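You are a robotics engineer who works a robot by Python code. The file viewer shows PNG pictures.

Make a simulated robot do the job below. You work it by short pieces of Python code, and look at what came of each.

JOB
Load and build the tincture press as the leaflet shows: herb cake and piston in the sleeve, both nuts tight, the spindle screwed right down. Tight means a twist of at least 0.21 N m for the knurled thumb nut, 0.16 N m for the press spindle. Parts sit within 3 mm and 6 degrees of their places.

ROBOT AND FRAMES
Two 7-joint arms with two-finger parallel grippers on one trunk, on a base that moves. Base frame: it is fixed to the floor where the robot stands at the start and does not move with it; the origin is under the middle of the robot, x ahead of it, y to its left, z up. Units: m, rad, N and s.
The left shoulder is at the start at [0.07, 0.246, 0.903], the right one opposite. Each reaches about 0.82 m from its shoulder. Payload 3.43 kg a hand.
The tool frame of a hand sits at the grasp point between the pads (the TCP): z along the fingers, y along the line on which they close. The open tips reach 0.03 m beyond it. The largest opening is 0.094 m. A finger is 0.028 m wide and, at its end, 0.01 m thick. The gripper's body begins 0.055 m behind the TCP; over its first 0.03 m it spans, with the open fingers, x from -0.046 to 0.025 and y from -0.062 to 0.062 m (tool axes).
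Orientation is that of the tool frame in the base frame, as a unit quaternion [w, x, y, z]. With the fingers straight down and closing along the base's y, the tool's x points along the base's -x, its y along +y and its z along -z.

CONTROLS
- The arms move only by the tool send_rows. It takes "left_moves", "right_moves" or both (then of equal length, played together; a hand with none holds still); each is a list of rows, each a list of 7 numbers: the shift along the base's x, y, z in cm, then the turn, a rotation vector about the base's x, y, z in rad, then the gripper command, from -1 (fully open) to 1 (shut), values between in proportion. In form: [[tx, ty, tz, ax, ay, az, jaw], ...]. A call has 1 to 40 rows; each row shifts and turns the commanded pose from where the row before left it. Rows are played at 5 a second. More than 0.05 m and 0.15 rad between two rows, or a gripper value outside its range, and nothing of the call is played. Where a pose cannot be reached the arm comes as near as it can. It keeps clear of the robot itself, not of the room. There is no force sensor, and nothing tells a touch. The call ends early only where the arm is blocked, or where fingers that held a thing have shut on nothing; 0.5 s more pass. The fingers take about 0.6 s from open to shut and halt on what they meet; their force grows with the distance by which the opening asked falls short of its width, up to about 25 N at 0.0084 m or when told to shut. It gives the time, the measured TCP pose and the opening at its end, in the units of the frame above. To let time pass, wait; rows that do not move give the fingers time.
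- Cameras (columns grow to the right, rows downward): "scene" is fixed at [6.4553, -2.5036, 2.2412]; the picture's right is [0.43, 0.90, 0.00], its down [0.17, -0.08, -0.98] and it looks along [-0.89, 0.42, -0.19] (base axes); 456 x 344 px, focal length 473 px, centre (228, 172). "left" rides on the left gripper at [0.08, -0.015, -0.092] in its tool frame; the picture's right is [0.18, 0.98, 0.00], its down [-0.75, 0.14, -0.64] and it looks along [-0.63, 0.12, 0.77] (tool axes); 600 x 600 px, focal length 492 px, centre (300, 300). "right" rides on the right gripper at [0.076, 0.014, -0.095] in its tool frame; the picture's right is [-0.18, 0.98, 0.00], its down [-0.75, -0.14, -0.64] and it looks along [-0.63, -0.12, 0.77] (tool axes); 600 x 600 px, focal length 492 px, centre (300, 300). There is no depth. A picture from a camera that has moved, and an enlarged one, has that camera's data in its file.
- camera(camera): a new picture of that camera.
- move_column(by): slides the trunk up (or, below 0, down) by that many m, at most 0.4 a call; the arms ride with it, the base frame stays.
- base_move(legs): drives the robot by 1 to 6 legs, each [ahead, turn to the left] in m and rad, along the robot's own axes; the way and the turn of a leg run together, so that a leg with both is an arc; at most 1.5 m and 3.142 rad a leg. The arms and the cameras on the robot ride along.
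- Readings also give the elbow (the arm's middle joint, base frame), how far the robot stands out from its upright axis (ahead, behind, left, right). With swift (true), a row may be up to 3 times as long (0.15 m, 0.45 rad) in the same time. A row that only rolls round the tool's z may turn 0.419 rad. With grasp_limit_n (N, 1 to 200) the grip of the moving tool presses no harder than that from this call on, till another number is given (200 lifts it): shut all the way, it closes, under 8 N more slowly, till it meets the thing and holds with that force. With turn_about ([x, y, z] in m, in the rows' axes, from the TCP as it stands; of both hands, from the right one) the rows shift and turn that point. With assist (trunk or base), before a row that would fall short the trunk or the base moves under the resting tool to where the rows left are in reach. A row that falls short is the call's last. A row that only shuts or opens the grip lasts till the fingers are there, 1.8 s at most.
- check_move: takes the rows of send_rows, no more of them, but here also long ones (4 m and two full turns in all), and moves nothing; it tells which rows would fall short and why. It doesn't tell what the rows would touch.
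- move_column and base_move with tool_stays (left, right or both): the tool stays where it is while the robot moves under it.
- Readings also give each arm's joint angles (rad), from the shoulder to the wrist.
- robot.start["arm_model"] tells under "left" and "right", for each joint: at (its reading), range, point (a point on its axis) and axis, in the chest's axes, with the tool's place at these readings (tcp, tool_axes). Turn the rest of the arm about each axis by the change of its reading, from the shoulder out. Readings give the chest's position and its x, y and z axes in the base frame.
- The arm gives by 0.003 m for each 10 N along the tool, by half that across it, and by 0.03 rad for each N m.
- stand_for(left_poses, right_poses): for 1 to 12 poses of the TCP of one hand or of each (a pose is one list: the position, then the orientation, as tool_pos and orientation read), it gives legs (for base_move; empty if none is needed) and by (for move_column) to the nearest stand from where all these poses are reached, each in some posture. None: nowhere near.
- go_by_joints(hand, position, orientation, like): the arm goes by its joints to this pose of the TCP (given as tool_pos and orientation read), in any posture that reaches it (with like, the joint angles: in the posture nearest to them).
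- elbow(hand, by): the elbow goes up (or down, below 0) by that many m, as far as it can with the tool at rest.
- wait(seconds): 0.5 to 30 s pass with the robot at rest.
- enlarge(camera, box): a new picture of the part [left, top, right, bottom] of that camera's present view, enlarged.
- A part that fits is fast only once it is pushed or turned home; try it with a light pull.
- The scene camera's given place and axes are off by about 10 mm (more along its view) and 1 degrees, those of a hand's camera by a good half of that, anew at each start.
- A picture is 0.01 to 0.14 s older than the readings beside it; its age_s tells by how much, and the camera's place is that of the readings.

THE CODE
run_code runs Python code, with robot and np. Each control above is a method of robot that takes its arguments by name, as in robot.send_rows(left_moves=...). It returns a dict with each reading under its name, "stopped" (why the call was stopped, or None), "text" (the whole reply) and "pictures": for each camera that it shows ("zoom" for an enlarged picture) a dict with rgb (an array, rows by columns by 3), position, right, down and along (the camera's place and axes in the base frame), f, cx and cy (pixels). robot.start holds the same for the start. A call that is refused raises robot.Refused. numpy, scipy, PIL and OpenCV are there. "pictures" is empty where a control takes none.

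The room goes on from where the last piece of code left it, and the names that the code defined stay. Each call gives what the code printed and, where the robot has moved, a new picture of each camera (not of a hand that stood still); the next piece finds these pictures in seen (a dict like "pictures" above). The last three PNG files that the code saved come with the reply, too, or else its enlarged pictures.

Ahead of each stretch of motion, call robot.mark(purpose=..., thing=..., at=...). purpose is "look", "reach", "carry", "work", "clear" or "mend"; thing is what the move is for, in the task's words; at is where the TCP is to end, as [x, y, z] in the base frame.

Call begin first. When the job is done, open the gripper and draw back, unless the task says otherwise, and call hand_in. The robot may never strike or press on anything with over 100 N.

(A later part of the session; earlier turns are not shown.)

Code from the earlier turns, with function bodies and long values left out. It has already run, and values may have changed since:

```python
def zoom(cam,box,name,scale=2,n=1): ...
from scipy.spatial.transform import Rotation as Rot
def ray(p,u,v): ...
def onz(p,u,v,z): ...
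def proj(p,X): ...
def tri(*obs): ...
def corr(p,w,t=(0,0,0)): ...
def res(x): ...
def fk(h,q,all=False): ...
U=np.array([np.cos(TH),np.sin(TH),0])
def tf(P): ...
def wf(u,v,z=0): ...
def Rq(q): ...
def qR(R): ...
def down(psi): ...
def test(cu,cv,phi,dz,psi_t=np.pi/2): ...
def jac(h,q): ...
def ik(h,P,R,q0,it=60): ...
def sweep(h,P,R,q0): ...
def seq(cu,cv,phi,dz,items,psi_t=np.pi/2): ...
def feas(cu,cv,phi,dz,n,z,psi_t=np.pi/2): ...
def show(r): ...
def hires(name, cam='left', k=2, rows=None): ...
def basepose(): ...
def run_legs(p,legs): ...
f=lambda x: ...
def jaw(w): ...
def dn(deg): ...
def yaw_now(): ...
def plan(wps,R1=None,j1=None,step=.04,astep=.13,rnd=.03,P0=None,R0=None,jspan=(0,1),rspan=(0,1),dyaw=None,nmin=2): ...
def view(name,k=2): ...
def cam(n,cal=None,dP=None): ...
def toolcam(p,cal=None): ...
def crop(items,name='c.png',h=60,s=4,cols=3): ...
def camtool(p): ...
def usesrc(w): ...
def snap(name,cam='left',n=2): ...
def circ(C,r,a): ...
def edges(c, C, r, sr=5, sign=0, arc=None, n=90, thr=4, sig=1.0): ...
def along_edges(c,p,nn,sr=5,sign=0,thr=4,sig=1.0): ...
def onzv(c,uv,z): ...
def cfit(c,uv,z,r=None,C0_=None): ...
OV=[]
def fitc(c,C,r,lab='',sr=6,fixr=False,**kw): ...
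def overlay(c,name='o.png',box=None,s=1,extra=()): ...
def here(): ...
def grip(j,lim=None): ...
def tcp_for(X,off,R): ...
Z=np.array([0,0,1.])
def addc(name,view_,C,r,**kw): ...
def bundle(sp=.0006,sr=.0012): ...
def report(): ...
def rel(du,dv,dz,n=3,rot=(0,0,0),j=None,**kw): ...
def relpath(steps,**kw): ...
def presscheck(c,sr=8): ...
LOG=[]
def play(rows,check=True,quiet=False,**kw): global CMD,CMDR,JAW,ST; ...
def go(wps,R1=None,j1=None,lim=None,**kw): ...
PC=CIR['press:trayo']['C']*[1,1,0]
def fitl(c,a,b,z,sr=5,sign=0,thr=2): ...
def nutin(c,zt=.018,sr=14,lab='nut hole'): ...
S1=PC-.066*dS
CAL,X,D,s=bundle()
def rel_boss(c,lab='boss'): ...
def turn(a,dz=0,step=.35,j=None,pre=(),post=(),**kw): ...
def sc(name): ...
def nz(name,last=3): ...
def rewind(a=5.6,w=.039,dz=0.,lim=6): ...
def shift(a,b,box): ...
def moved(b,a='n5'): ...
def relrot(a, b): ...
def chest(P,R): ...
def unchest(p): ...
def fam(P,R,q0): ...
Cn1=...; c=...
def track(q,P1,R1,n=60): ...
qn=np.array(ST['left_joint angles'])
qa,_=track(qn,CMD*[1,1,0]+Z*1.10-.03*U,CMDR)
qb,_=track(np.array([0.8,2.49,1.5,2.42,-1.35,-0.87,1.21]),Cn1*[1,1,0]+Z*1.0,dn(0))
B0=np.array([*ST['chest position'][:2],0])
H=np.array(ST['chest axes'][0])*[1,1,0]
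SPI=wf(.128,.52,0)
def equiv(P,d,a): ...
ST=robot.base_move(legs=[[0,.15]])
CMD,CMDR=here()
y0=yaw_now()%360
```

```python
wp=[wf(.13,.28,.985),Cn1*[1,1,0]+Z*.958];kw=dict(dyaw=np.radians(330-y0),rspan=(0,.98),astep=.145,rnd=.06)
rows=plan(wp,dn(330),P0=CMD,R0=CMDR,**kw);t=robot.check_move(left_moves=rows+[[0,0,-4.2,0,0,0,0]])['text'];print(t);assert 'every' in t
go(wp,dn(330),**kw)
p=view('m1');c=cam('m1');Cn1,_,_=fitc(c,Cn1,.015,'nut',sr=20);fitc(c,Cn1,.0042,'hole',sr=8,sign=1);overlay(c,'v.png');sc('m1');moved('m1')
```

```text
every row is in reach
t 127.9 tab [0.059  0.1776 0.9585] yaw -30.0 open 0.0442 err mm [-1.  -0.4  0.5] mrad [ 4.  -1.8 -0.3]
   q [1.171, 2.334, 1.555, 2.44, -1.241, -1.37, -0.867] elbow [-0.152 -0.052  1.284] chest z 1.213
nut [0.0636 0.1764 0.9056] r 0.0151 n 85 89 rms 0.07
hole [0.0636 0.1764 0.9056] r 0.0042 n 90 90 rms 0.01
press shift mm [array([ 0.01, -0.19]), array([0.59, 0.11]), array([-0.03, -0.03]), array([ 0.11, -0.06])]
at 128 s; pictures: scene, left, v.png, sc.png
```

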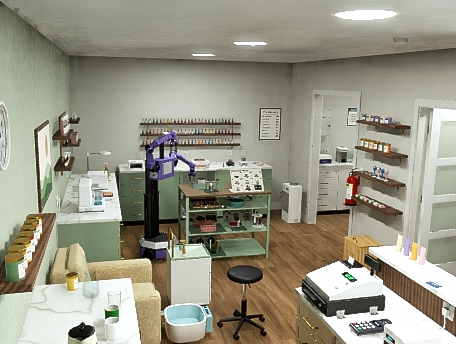

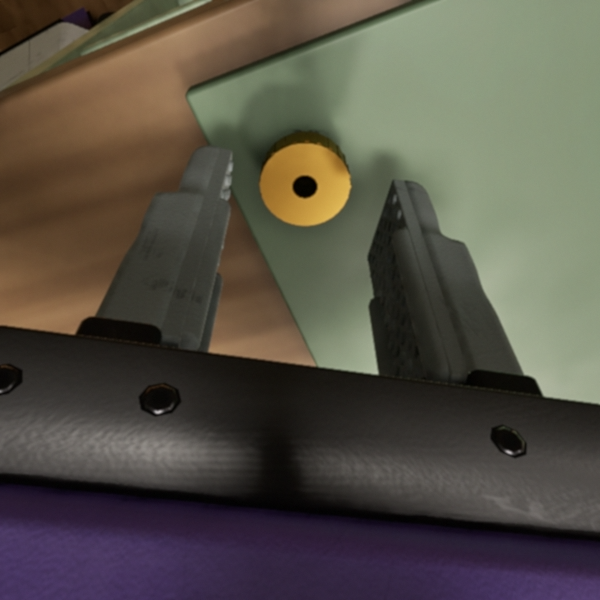

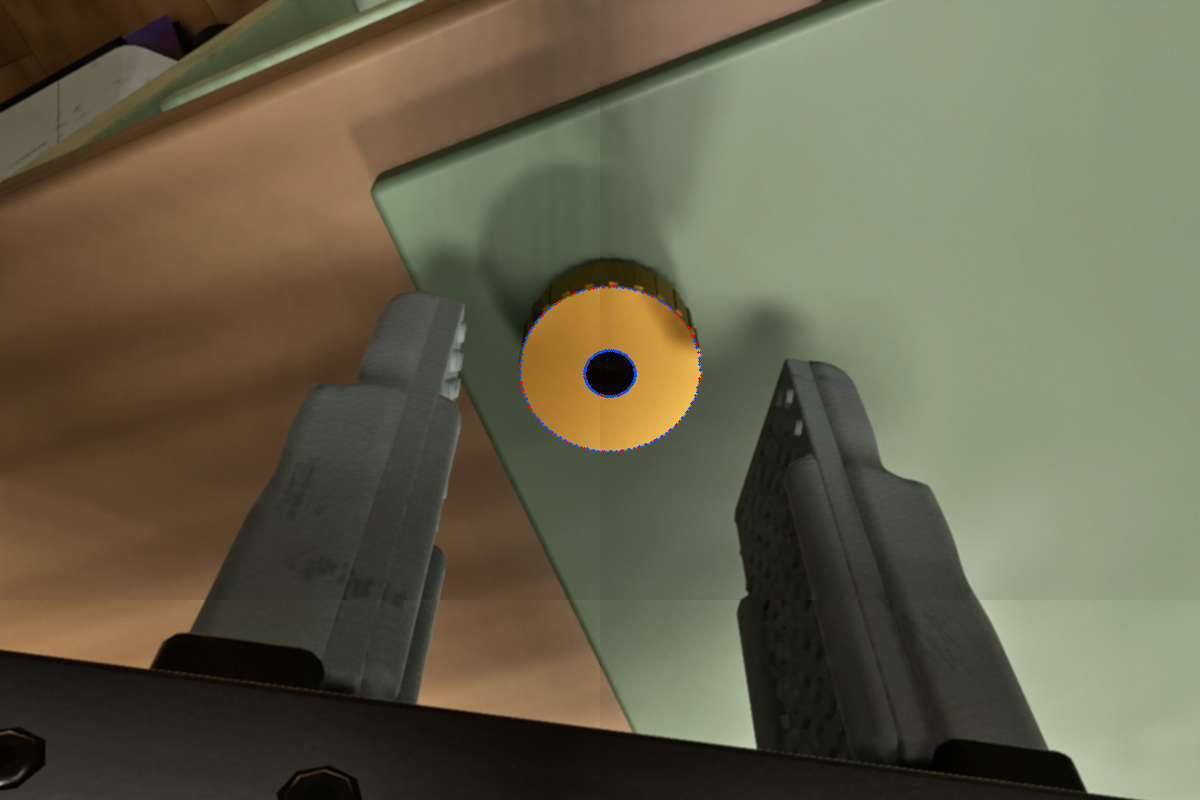

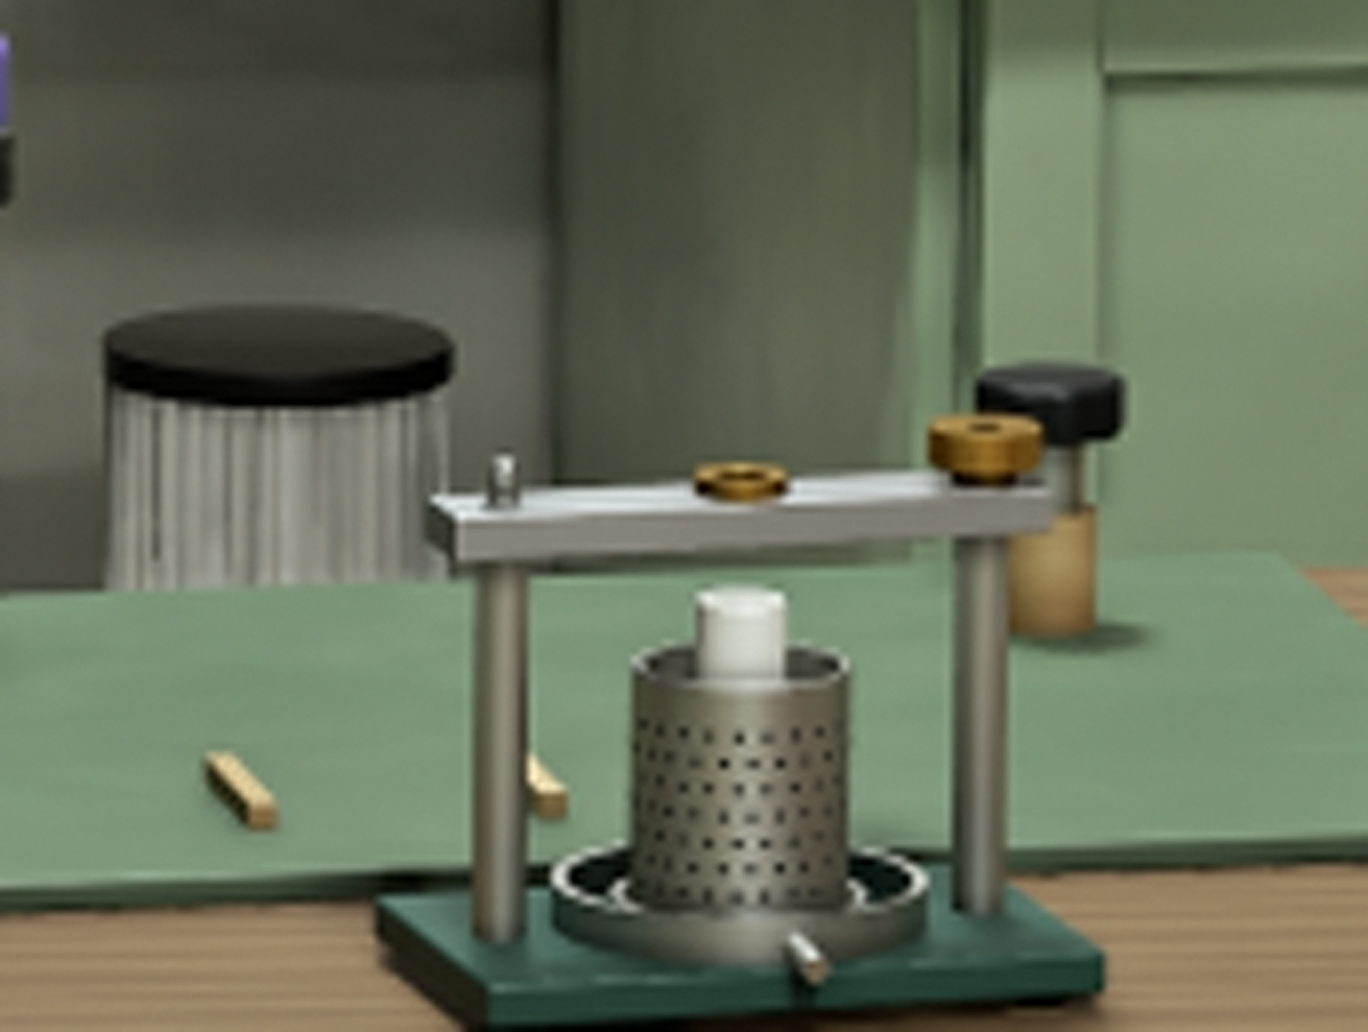

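```python
go([wf(.0641,.1766,.9235)],dn(330),step=.018)
grip(1,200)
p=view('m2');c=cam('m2');oN=nutin(c,c['P'][2]-.9056);fitc(c,c['P']+c['R'].apply(oN),.015,'outer',sr=5,arc=[(-55,55),(125,235)]);overlay(c,'v.png')
S1=X['stud1']*[1,1,0]
for yw in(125,135,145):print(yw,track(np.array(ST['left_joint angles']),S1+Z*1.06,dn(yw)))
```

```text
t 129.1 tab [0.0624 0.1762 0.9239] yaw -30.1 open 0.0442 err mm [-1.7 -0.4  0.4] mrad [ 2.1  0.  -2.6]
   q [1.164, 2.26, 1.447, 2.412, -1.379, -1.278, -0.841] elbow [-0.15  -0.031  1.274] chest z 1.213
t 130.0 tab [0.0625 0.1763 0.9237] yaw -30.1 open 0.0292 err mm [-1.6 -0.3  0.2] mrad [ 1.9  0.  -2.7]
   q [1.164, 2.258, 1.447, 2.412, -1.379, -1.278, -0.841] elbow [-0.15  -0.031  1.274] chest z 1.213
nut hole [0.0627 0.1765 0.9056] r 0.0042 n 90 90 rms 0.03
  in tool [-0.      0.0003  0.0181]
outer [0.0627 0.1765 0.9056] r 0.0151 n 49 49 rms 0.04
125 (array([ 1.5381,  0.684 ,  1.7211,  1.4276, -0.901 , -2.0941,  2.786 ]), np.float64(0.09162835183991547))
135 (array([ 1.5423,  0.6845,  1.7151,  1.4277, -0.8997, -2.0897,  2.9582]), np.float64(0.09161489747578555))
145 (array([ 1.5464,  0.685 ,  1.7091,  1.4277, -0.8985, -2.0854,  3.1304]), np.float64(0.09160008554196963))
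at 130 s; pictures: scene, left, v.png
```

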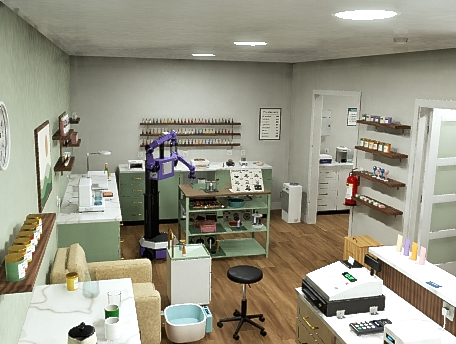

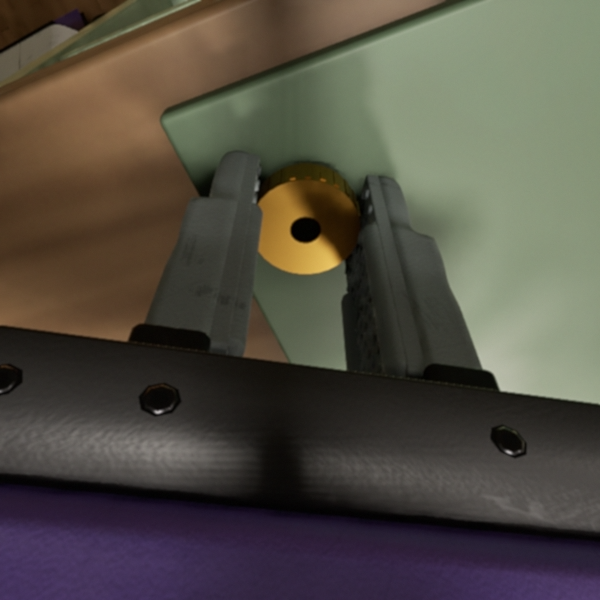

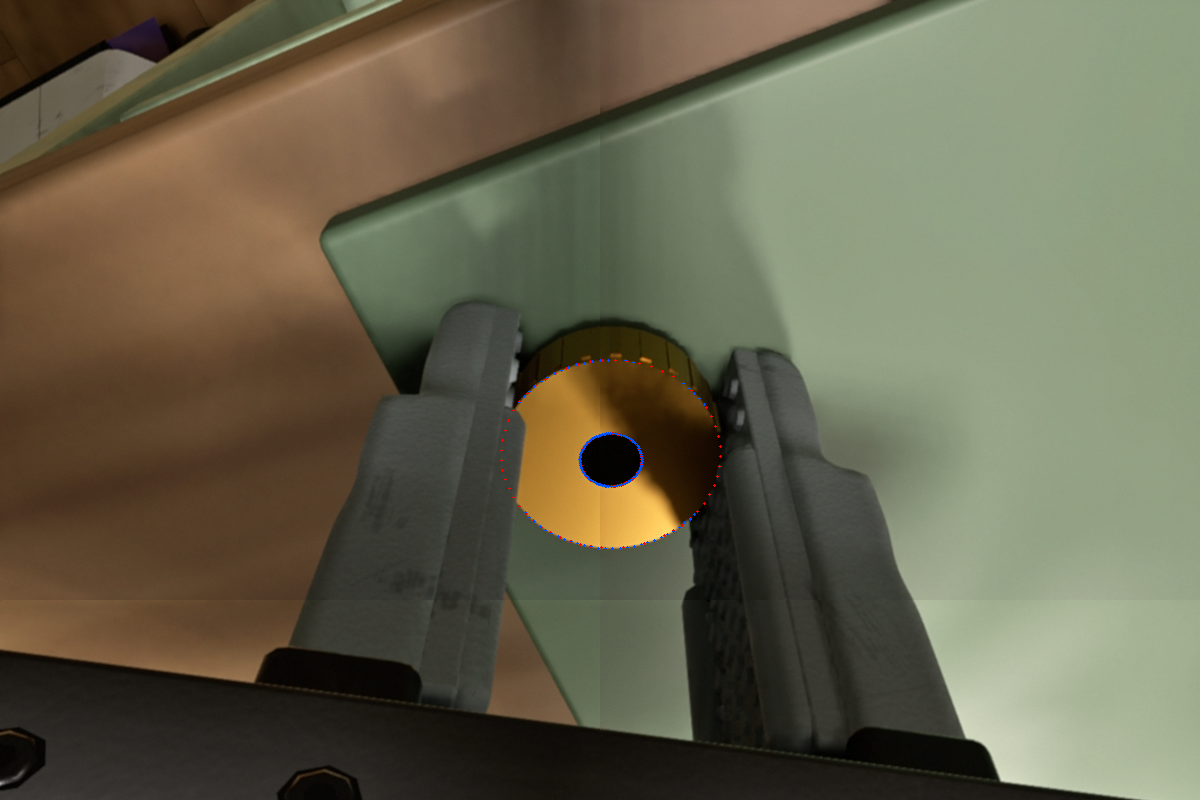

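```python
robot.mark(purpose='carry',thing='knurled thumb nut',at=(S1+Z*1.052).tolist())
go([CMD*[1,1,0]+Z*.96,wf(.15,.25,1.02),S1+Z*1.104-.05*U,S1+Z*1.098],dn(122),dyaw=np.radians(152),rnd=.06,rspan=(.04,1),astep=.145)
p=view('m3');c=cam('m3');nutin(c,.0181);fitc(c,S1+Z*1.0256,.003,'stud',sr=6);rel_boss(c);overlay(c,'v.png')
```

```text
t 134.9 tab [0.4959 0.2758 1.0984] yaw 122.0 open 0.0292 err mm [-2.8 -0.1  0.4] mrad [0.3 5.  0. ]
   q [1.599, 0.674, 1.742, 1.408, -0.803, -2.203, 2.793] elbow [0.173 0.211 1.225] chest z 1.2151
nut hole [0.4956 0.2756 1.0803] r 0.0044 n 70 70 rms 0.04
  in tool [0.0001 0.0003 0.0181]
stud [0.4982 0.2757 1.0256] r 0.0034 n 64 66 rms 0.15
boss [0.494  0.3406 1.0183] r 0.0134 n 10 11 rms 0.16
  axis at tips, by the boss [0.495  0.2759 1.0654]
at 135 s; pictures: scene, left, v.png
```

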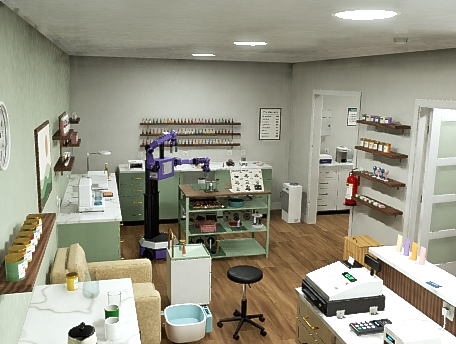

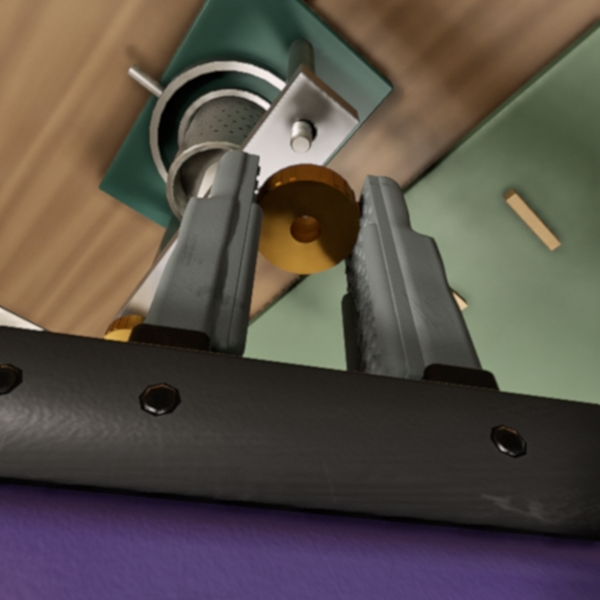

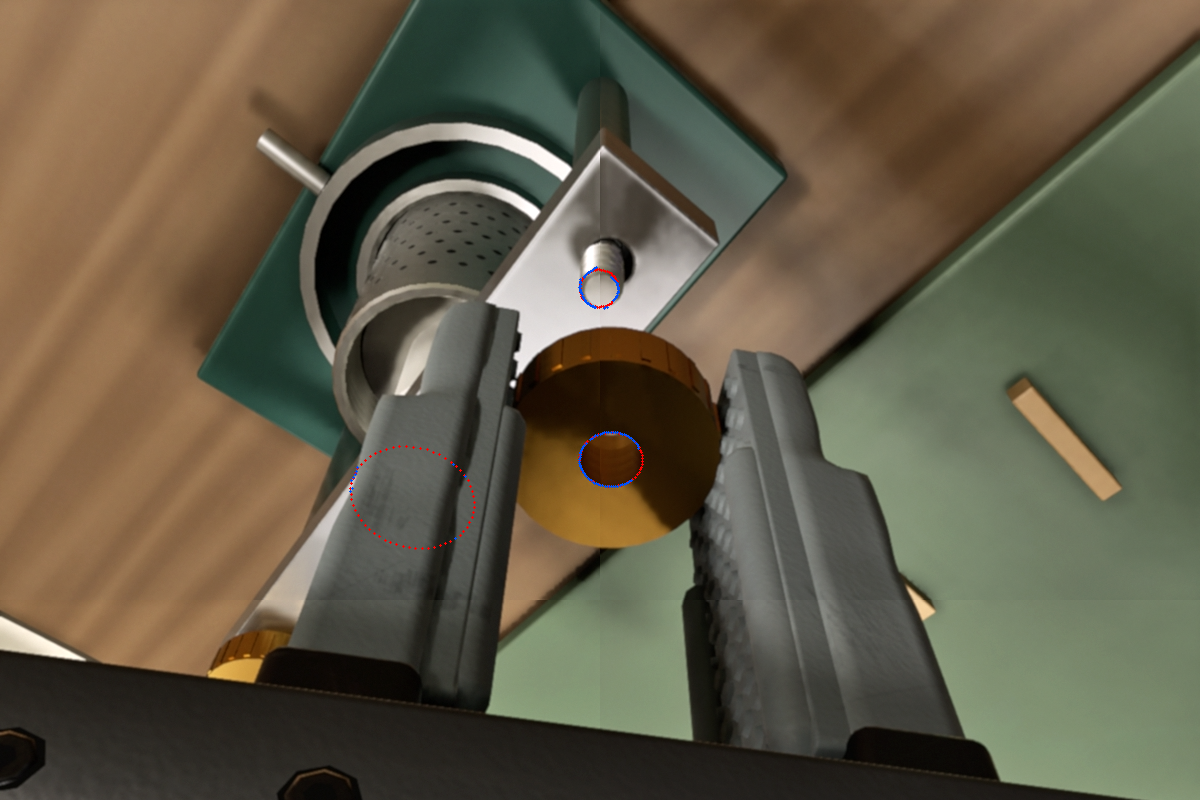

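```python
CMD=CMD-.0016*U
c3=cam('m3');presscheck(c3);OV.clear()
go([wf(.499,.2758,1.0605)],dn(122),step=.015)
p=view('m4');c=cam('m4');nutin(c,.0181);presscheck(c);overlay(c,'v.png');sc('m4')
K=onz(c3,603,149,1.0133);print(tf(K),proj(c,K))
crop([('m3',603,149),('m4',*np.round(proj(c,K)))],h=40,s=6,cols=2)
```

```text
press:trayo [0.4929 0.3415 0.9097] r 0.0502 n 38 40 rms 0.08
press:trayi [0.4929 0.3416 0.9094] r 0.0458 n 39 42 rms 0.07
press:ringo [0.4927 0.3416 0.9056] r 0.0345 n 44 47 rms 0.13
t 136.2 tab [0.4984 0.2762 1.0612] yaw 122.0 open 0.0292 err mm [-0.6  0.4  0.7] mrad [ 0.6  4.8 -0.6]
   q [1.517, 0.679, 1.756, 1.424, -0.902, -2.126, 2.749] elbow [0.174 0.211 1.206] chest z 1.2133
nut hole [0.4981 0.2761 1.0431] r 0.0043 n 59 59 rms 0.12
  in tool [-0.0001  0.0002  0.0181]
press:trayo [0.4934 0.3422 0.9097] r 0.0500 n 38 40 rms 0.08
press:trayi [0.4932 0.3424 0.9094] r 0.0458 n 41 42 rms 0.08
press:ringo [0.4932 0.3423 0.9056] r 0.0343 n 37 40 rms 0.07
[0.5114 0.2604 1.0133] [617.048  233.2186]
at 136 s; pictures: scene, left, v.png, sc.png, c.png
```

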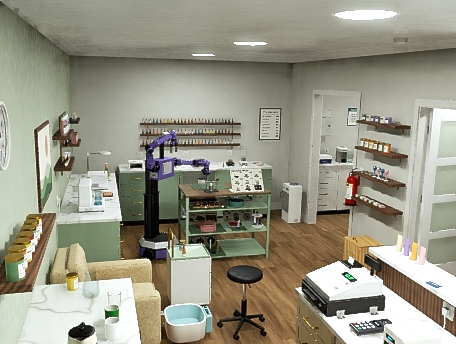

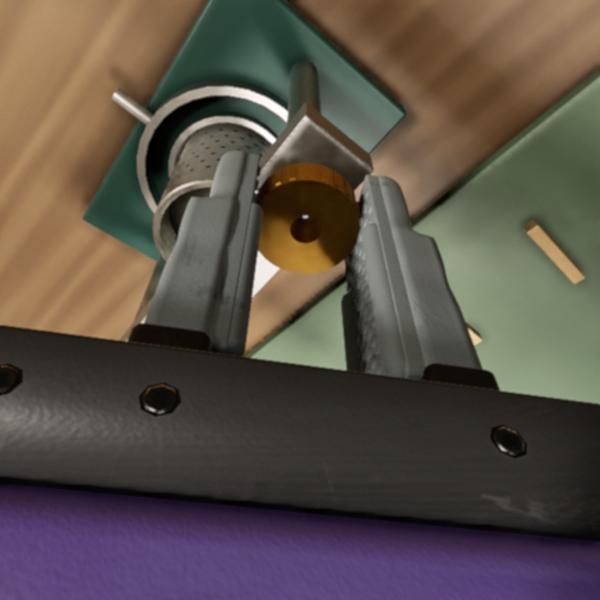

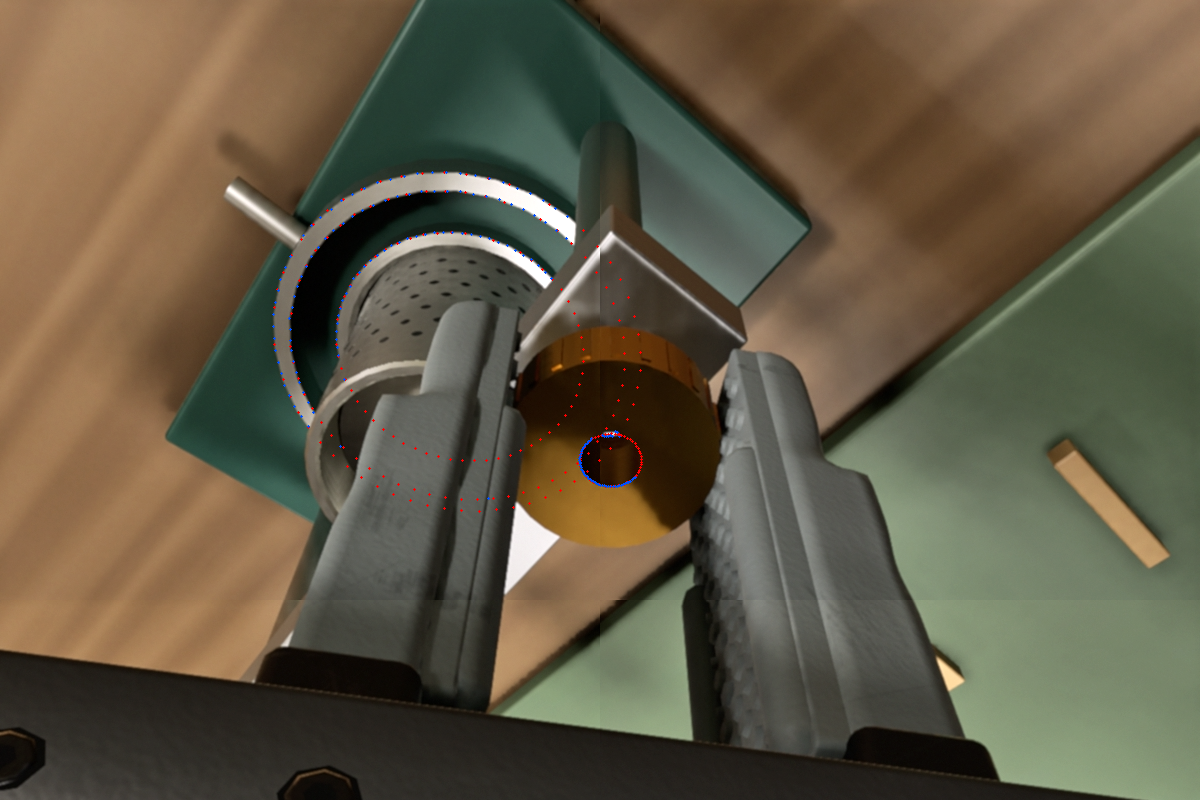

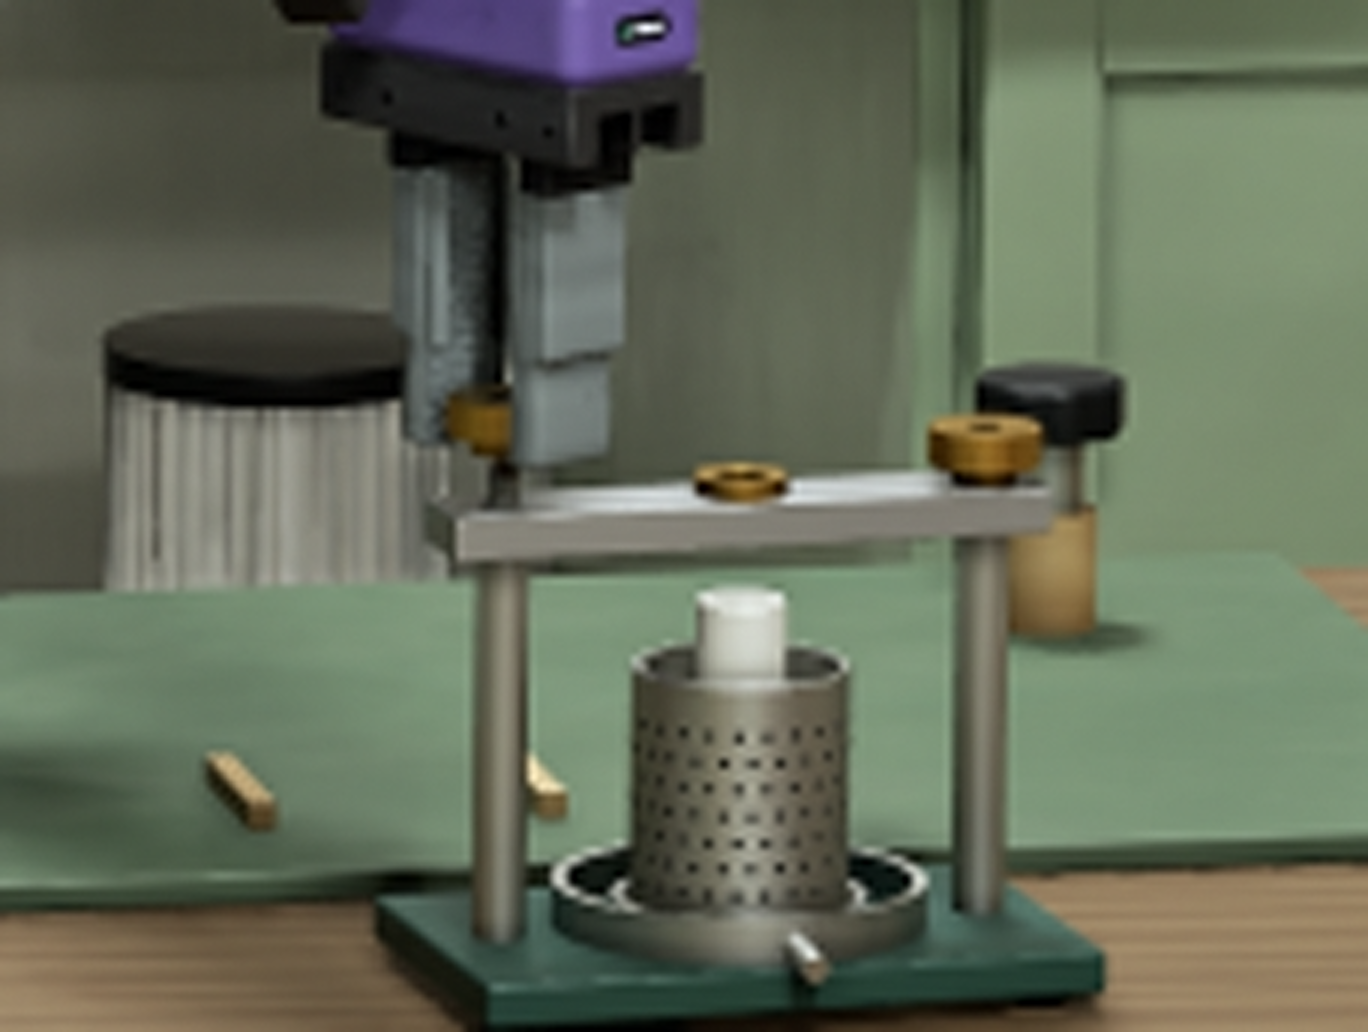

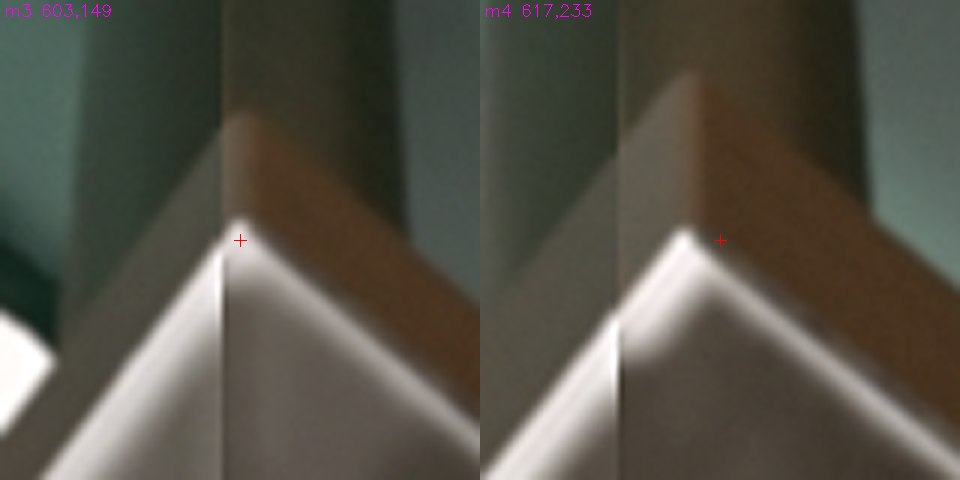

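```python
relpath([(.0004,.0004,-.0015),(0,0,-.002),(0,0,-.002),(0,0,-.0015),(0,0,-.0012)])
nz('m5')
if LOG[-1][1][2]<2:
    robot.mark(purpose='work',thing='knurled thumb nut',at=(S1+Z*1.047).tolist())
    turn(-5.7,-.0018,step=.33,pre=[[0,0,-.05,0,0,0,1]])
    nz('m6')
sc('m6');
```

```text
t 137.5 tab [0.4986 0.2756 1.0516] yaw 121.8 open 0.0292 err mm [-0.8 -0.6 -0.7] mrad [-1.   6.4 -2.3]
   q [1.503, 0.681, 1.751, 1.426, -0.922, -2.105, 2.737] elbow [0.172 0.209 1.204] chest z 1.2133
t 141.9 tab [0.4981 0.2762 1.0511] yaw 155.6 open 0.0291 err mm [-1.3 -0.   1.1] mrad [-2.3 -0.9  2.9]
   q [1.232, 0.595, 2.149, 1.428, -0.984, -2.429, -2.793] elbow [0.188 0.198 1.143] chest z 1.2147
at 142 s; pictures: scene, left, nz.png, sc.png
```

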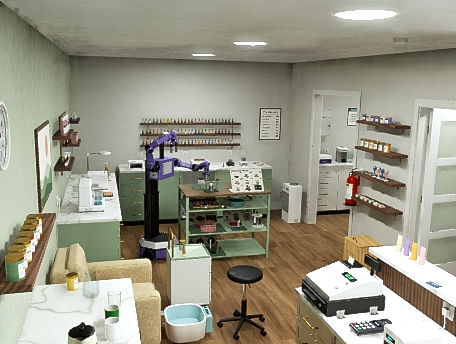

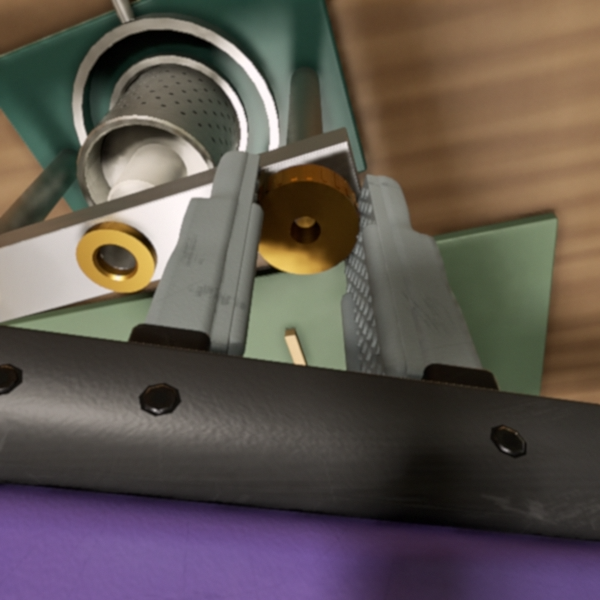

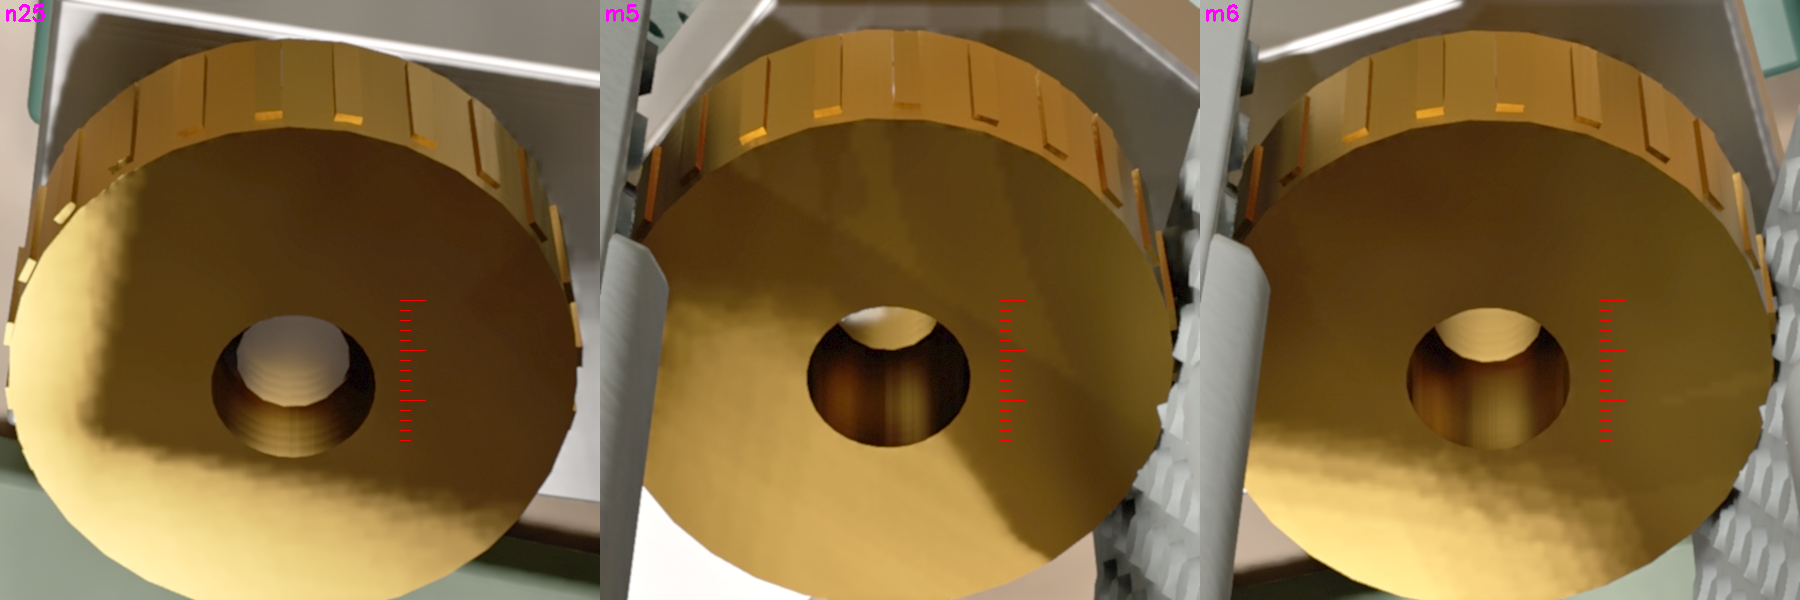

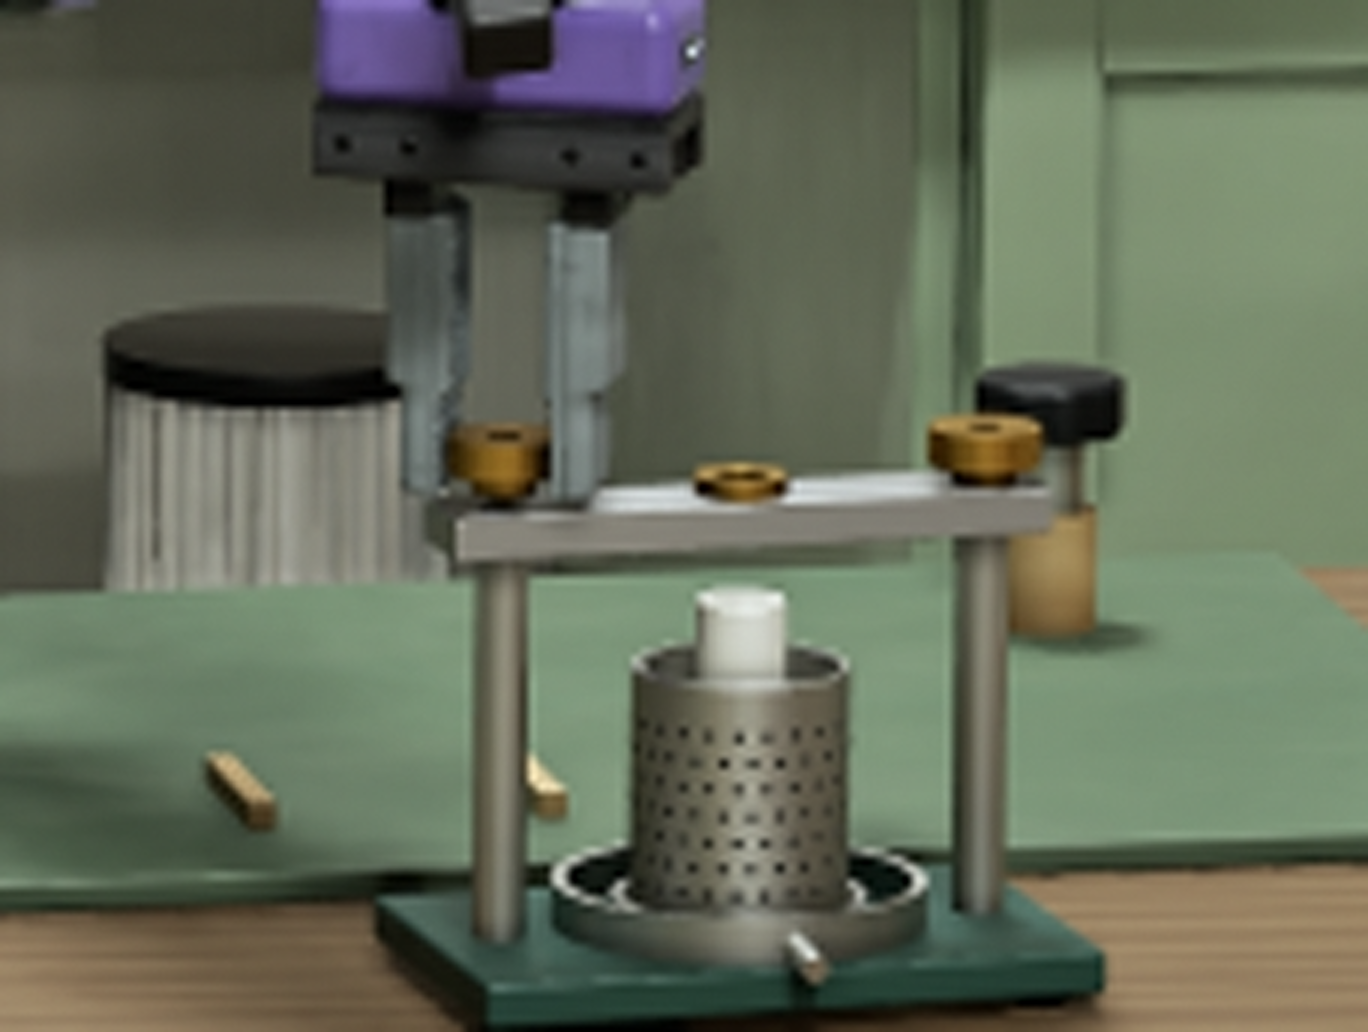

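```python
for i in range(3):
    rewind(5.7,dz=.0017 if i==0 else 0,lim=200)
    assert .027<ST['left_opening']<.031
    turn(-5.7,-.00113,step=.41);nz('m%d'%(7+i))
sc('m9');moved('m9')
```

```text
t 146.4 tab [0.4985 0.2755 1.0507] yaw 122.2 open 0.0292 err mm [-0.9 -0.7 -1. ] mrad [-0.8  3.7  4. ]
   q [1.93, 0.634, 1.129, 1.428, -0.738, -1.684, 2.496] elbow [0.176 0.195 1.288] chest z 1.2138
t 149.8 tab [0.4987 0.2752 1.05  ] yaw 155.5 open 0.0292 err mm [-0.7 -1.  -0.6] mrad [-2.5  0.4  0.4]
   q [1.23, 0.599, 2.149, 1.431, -0.988, -2.426, -2.796] elbow [0.185 0.198 1.143] chest z 1.2142
t 154.1 tab [0.499 0.276 1.05 ] yaw 122.1 open 0.029 err mm [-0.4 -0.2 -0.5] mrad [0.2 2.5 2.7]
   q [1.923, 0.637, 1.136, 1.429, -0.749, -1.682, 2.498] elbow [0.172 0.199 1.287] chest z 1.2139
t 157.5 tab [0.4988 0.276  1.0484] yaw 155.4 open 0.029 err mm [-0.6 -0.2 -1. ] mrad [ 0.1  1.8 -1.8]
   q [1.229, 0.595, 2.15, 1.429, -0.988, -2.429, -2.796] elbow [0.188 0.197 1.143] chest z 1.2139
t 161.8 tab [0.499  0.2755 1.0483] yaw 122.2 open 0.029 err mm [-0.4 -0.7 -1.1] mrad [0.8 3.4 2.8]
   q [1.92, 0.637, 1.134, 1.431, -0.752, -1.679, 2.498] elbow [0.174 0.197 1.286] chest z 1.2145
t 165.2 tab [0.499  0.2751 1.0473] yaw 155.7 open 0.029 err mm [-0.4 -1.1 -1. ] mrad [3.5 2.4 6. ]
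   q [1.237, 0.6, 2.131, 1.431, -0.995, -2.409, -2.801] elbow [0.183 0.2   1.145] chest z 1.2122
press shift mm [array([-0.08, -0.48]), array([0.37, 0.13]), array([-0.13, -0.  ]), array([-0.1 ,  0.05])]
at 165 s; pictures: scene, left, nz.png, sc.png
```

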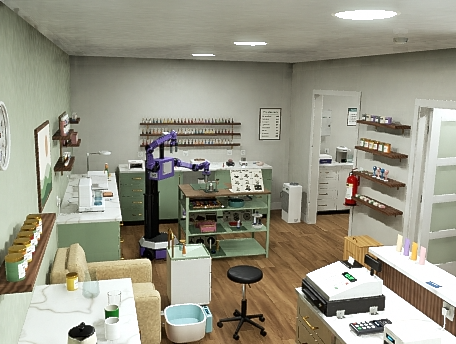

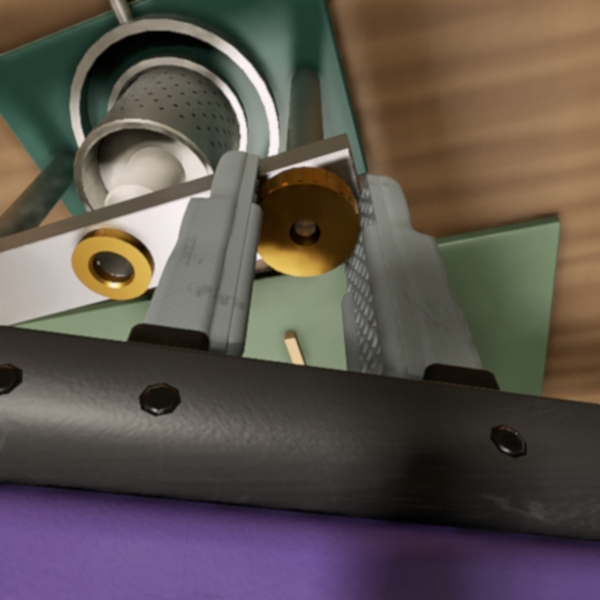

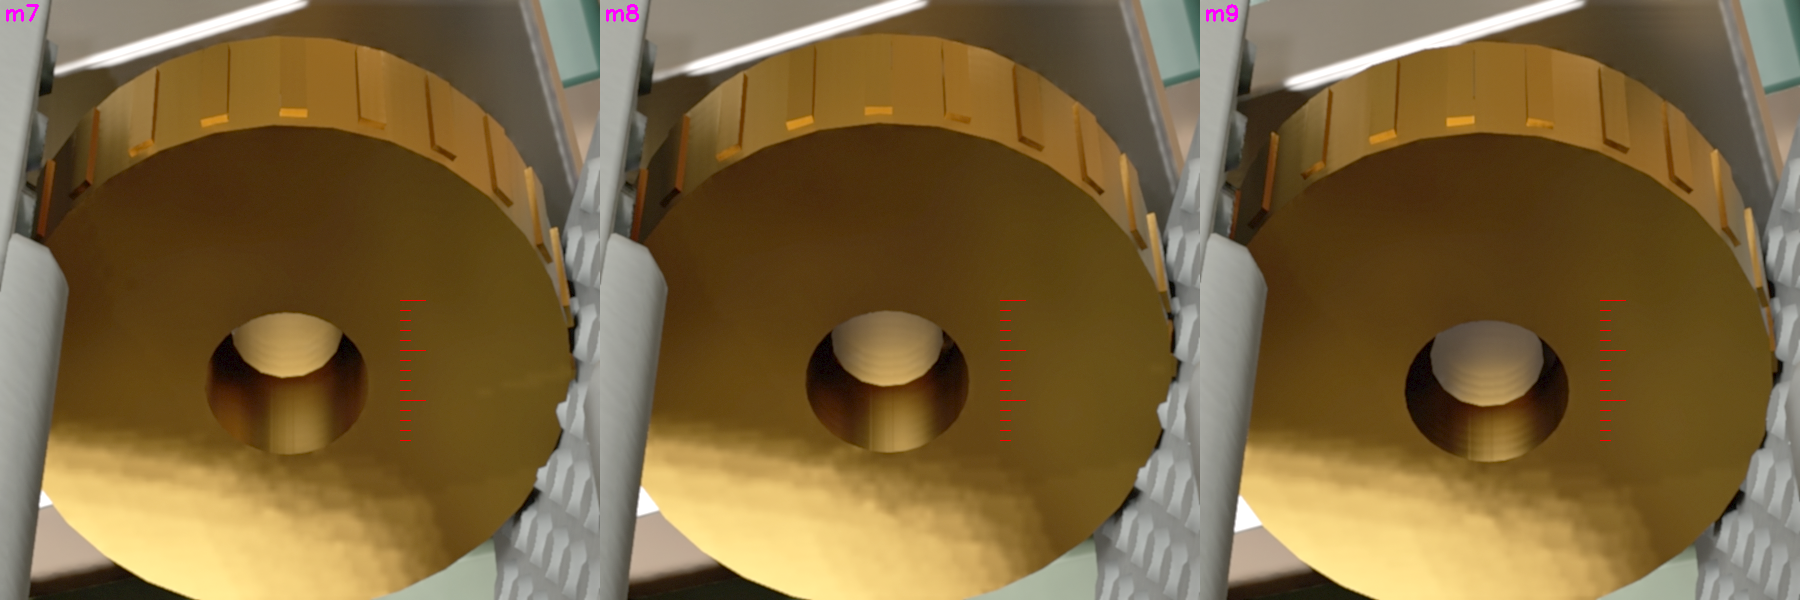

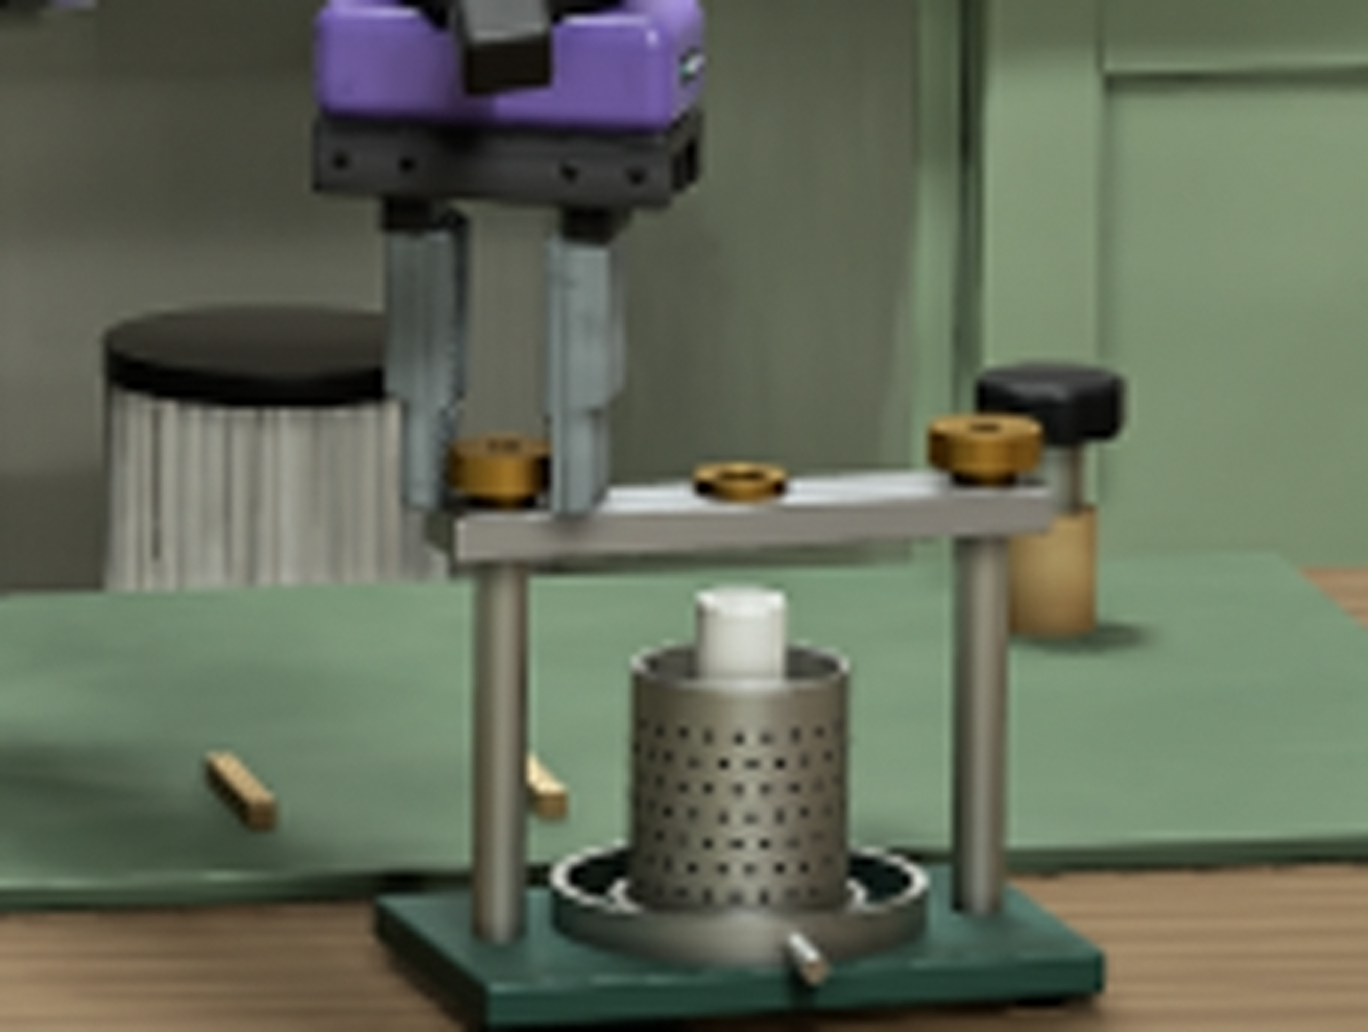

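```python
rewind(5.7,dz=.0002,lim=200)
turn(-2.5,-.0005,step=.41);nz('m10');sc('m10')
if moved('m10')<2:
    turn(-.92,0,step=.12);nz('m11');sc('m11')
    if moved('m11')<2:
        turn(-.65,0,step=.11);nz('m12');sc('m12');moved('m12')
```

```text
t 169.5 tab [0.4989 0.2756 1.0478] yaw 122.1 open 0.0289 err mm [-0.5 -0.6 -0.7] mrad [-0.6  4.1  1.2]
   q [1.904, 0.639, 1.154, 1.424, -0.757, -1.693, 2.501] elbow [0.177 0.197 1.285] chest z 1.2129
t 171.5 tab [0.4979 0.2753 1.0472] yaw -21.0 open 0.0283 err mm [-1.5 -0.9 -0.8] mrad [ 1.  -4.8  5.8]
   q [1.59, 0.696, 1.606, 1.438, -0.915, -1.976, 0.178] elbow [0.169 0.211 1.221] chest z 1.2148
press shift mm [array([-0.05, -0.37]), array([0.34, 0.15]), array([-0.14, -0.01]), array([-0.06,  0.08])]
t 173.5 tab [0.4977 0.2767 1.0467] yaw -73.4 open 0.0286 err mm [-1.7  0.5 -1.3] mrad [ 4.8 -2.5  9.4]
   q [1.508, 0.686, 1.73, 1.435, -0.939, -2.068, -0.691] elbow [0.17  0.209 1.202] chest z 1.2126
press shift mm [array([-0.14, -0.37]), array([-0.06,  0.  ]), array([-0.11,  0.01]), array([-0.11,  0.06])]
t 175.1 tab [0.4986 0.2762 1.0463] yaw -110.6 open 0.029 err mm [-0.8 -0.  -1.7] mrad [ 0.1 -0.9 10.3]
   q [1.422, 0.672, 1.85, 1.433, -0.962, -2.157, -1.295] elbow [0.175 0.209 1.188] chest z 1.2144
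press shift mm [array([-0.07, -0.31]), array([0.37, 0.14]), array([-0.13,  0.  ]), array([-0.08,  0.11])]
at 175 s; pictures: scene, left, nz.png, sc.png
```

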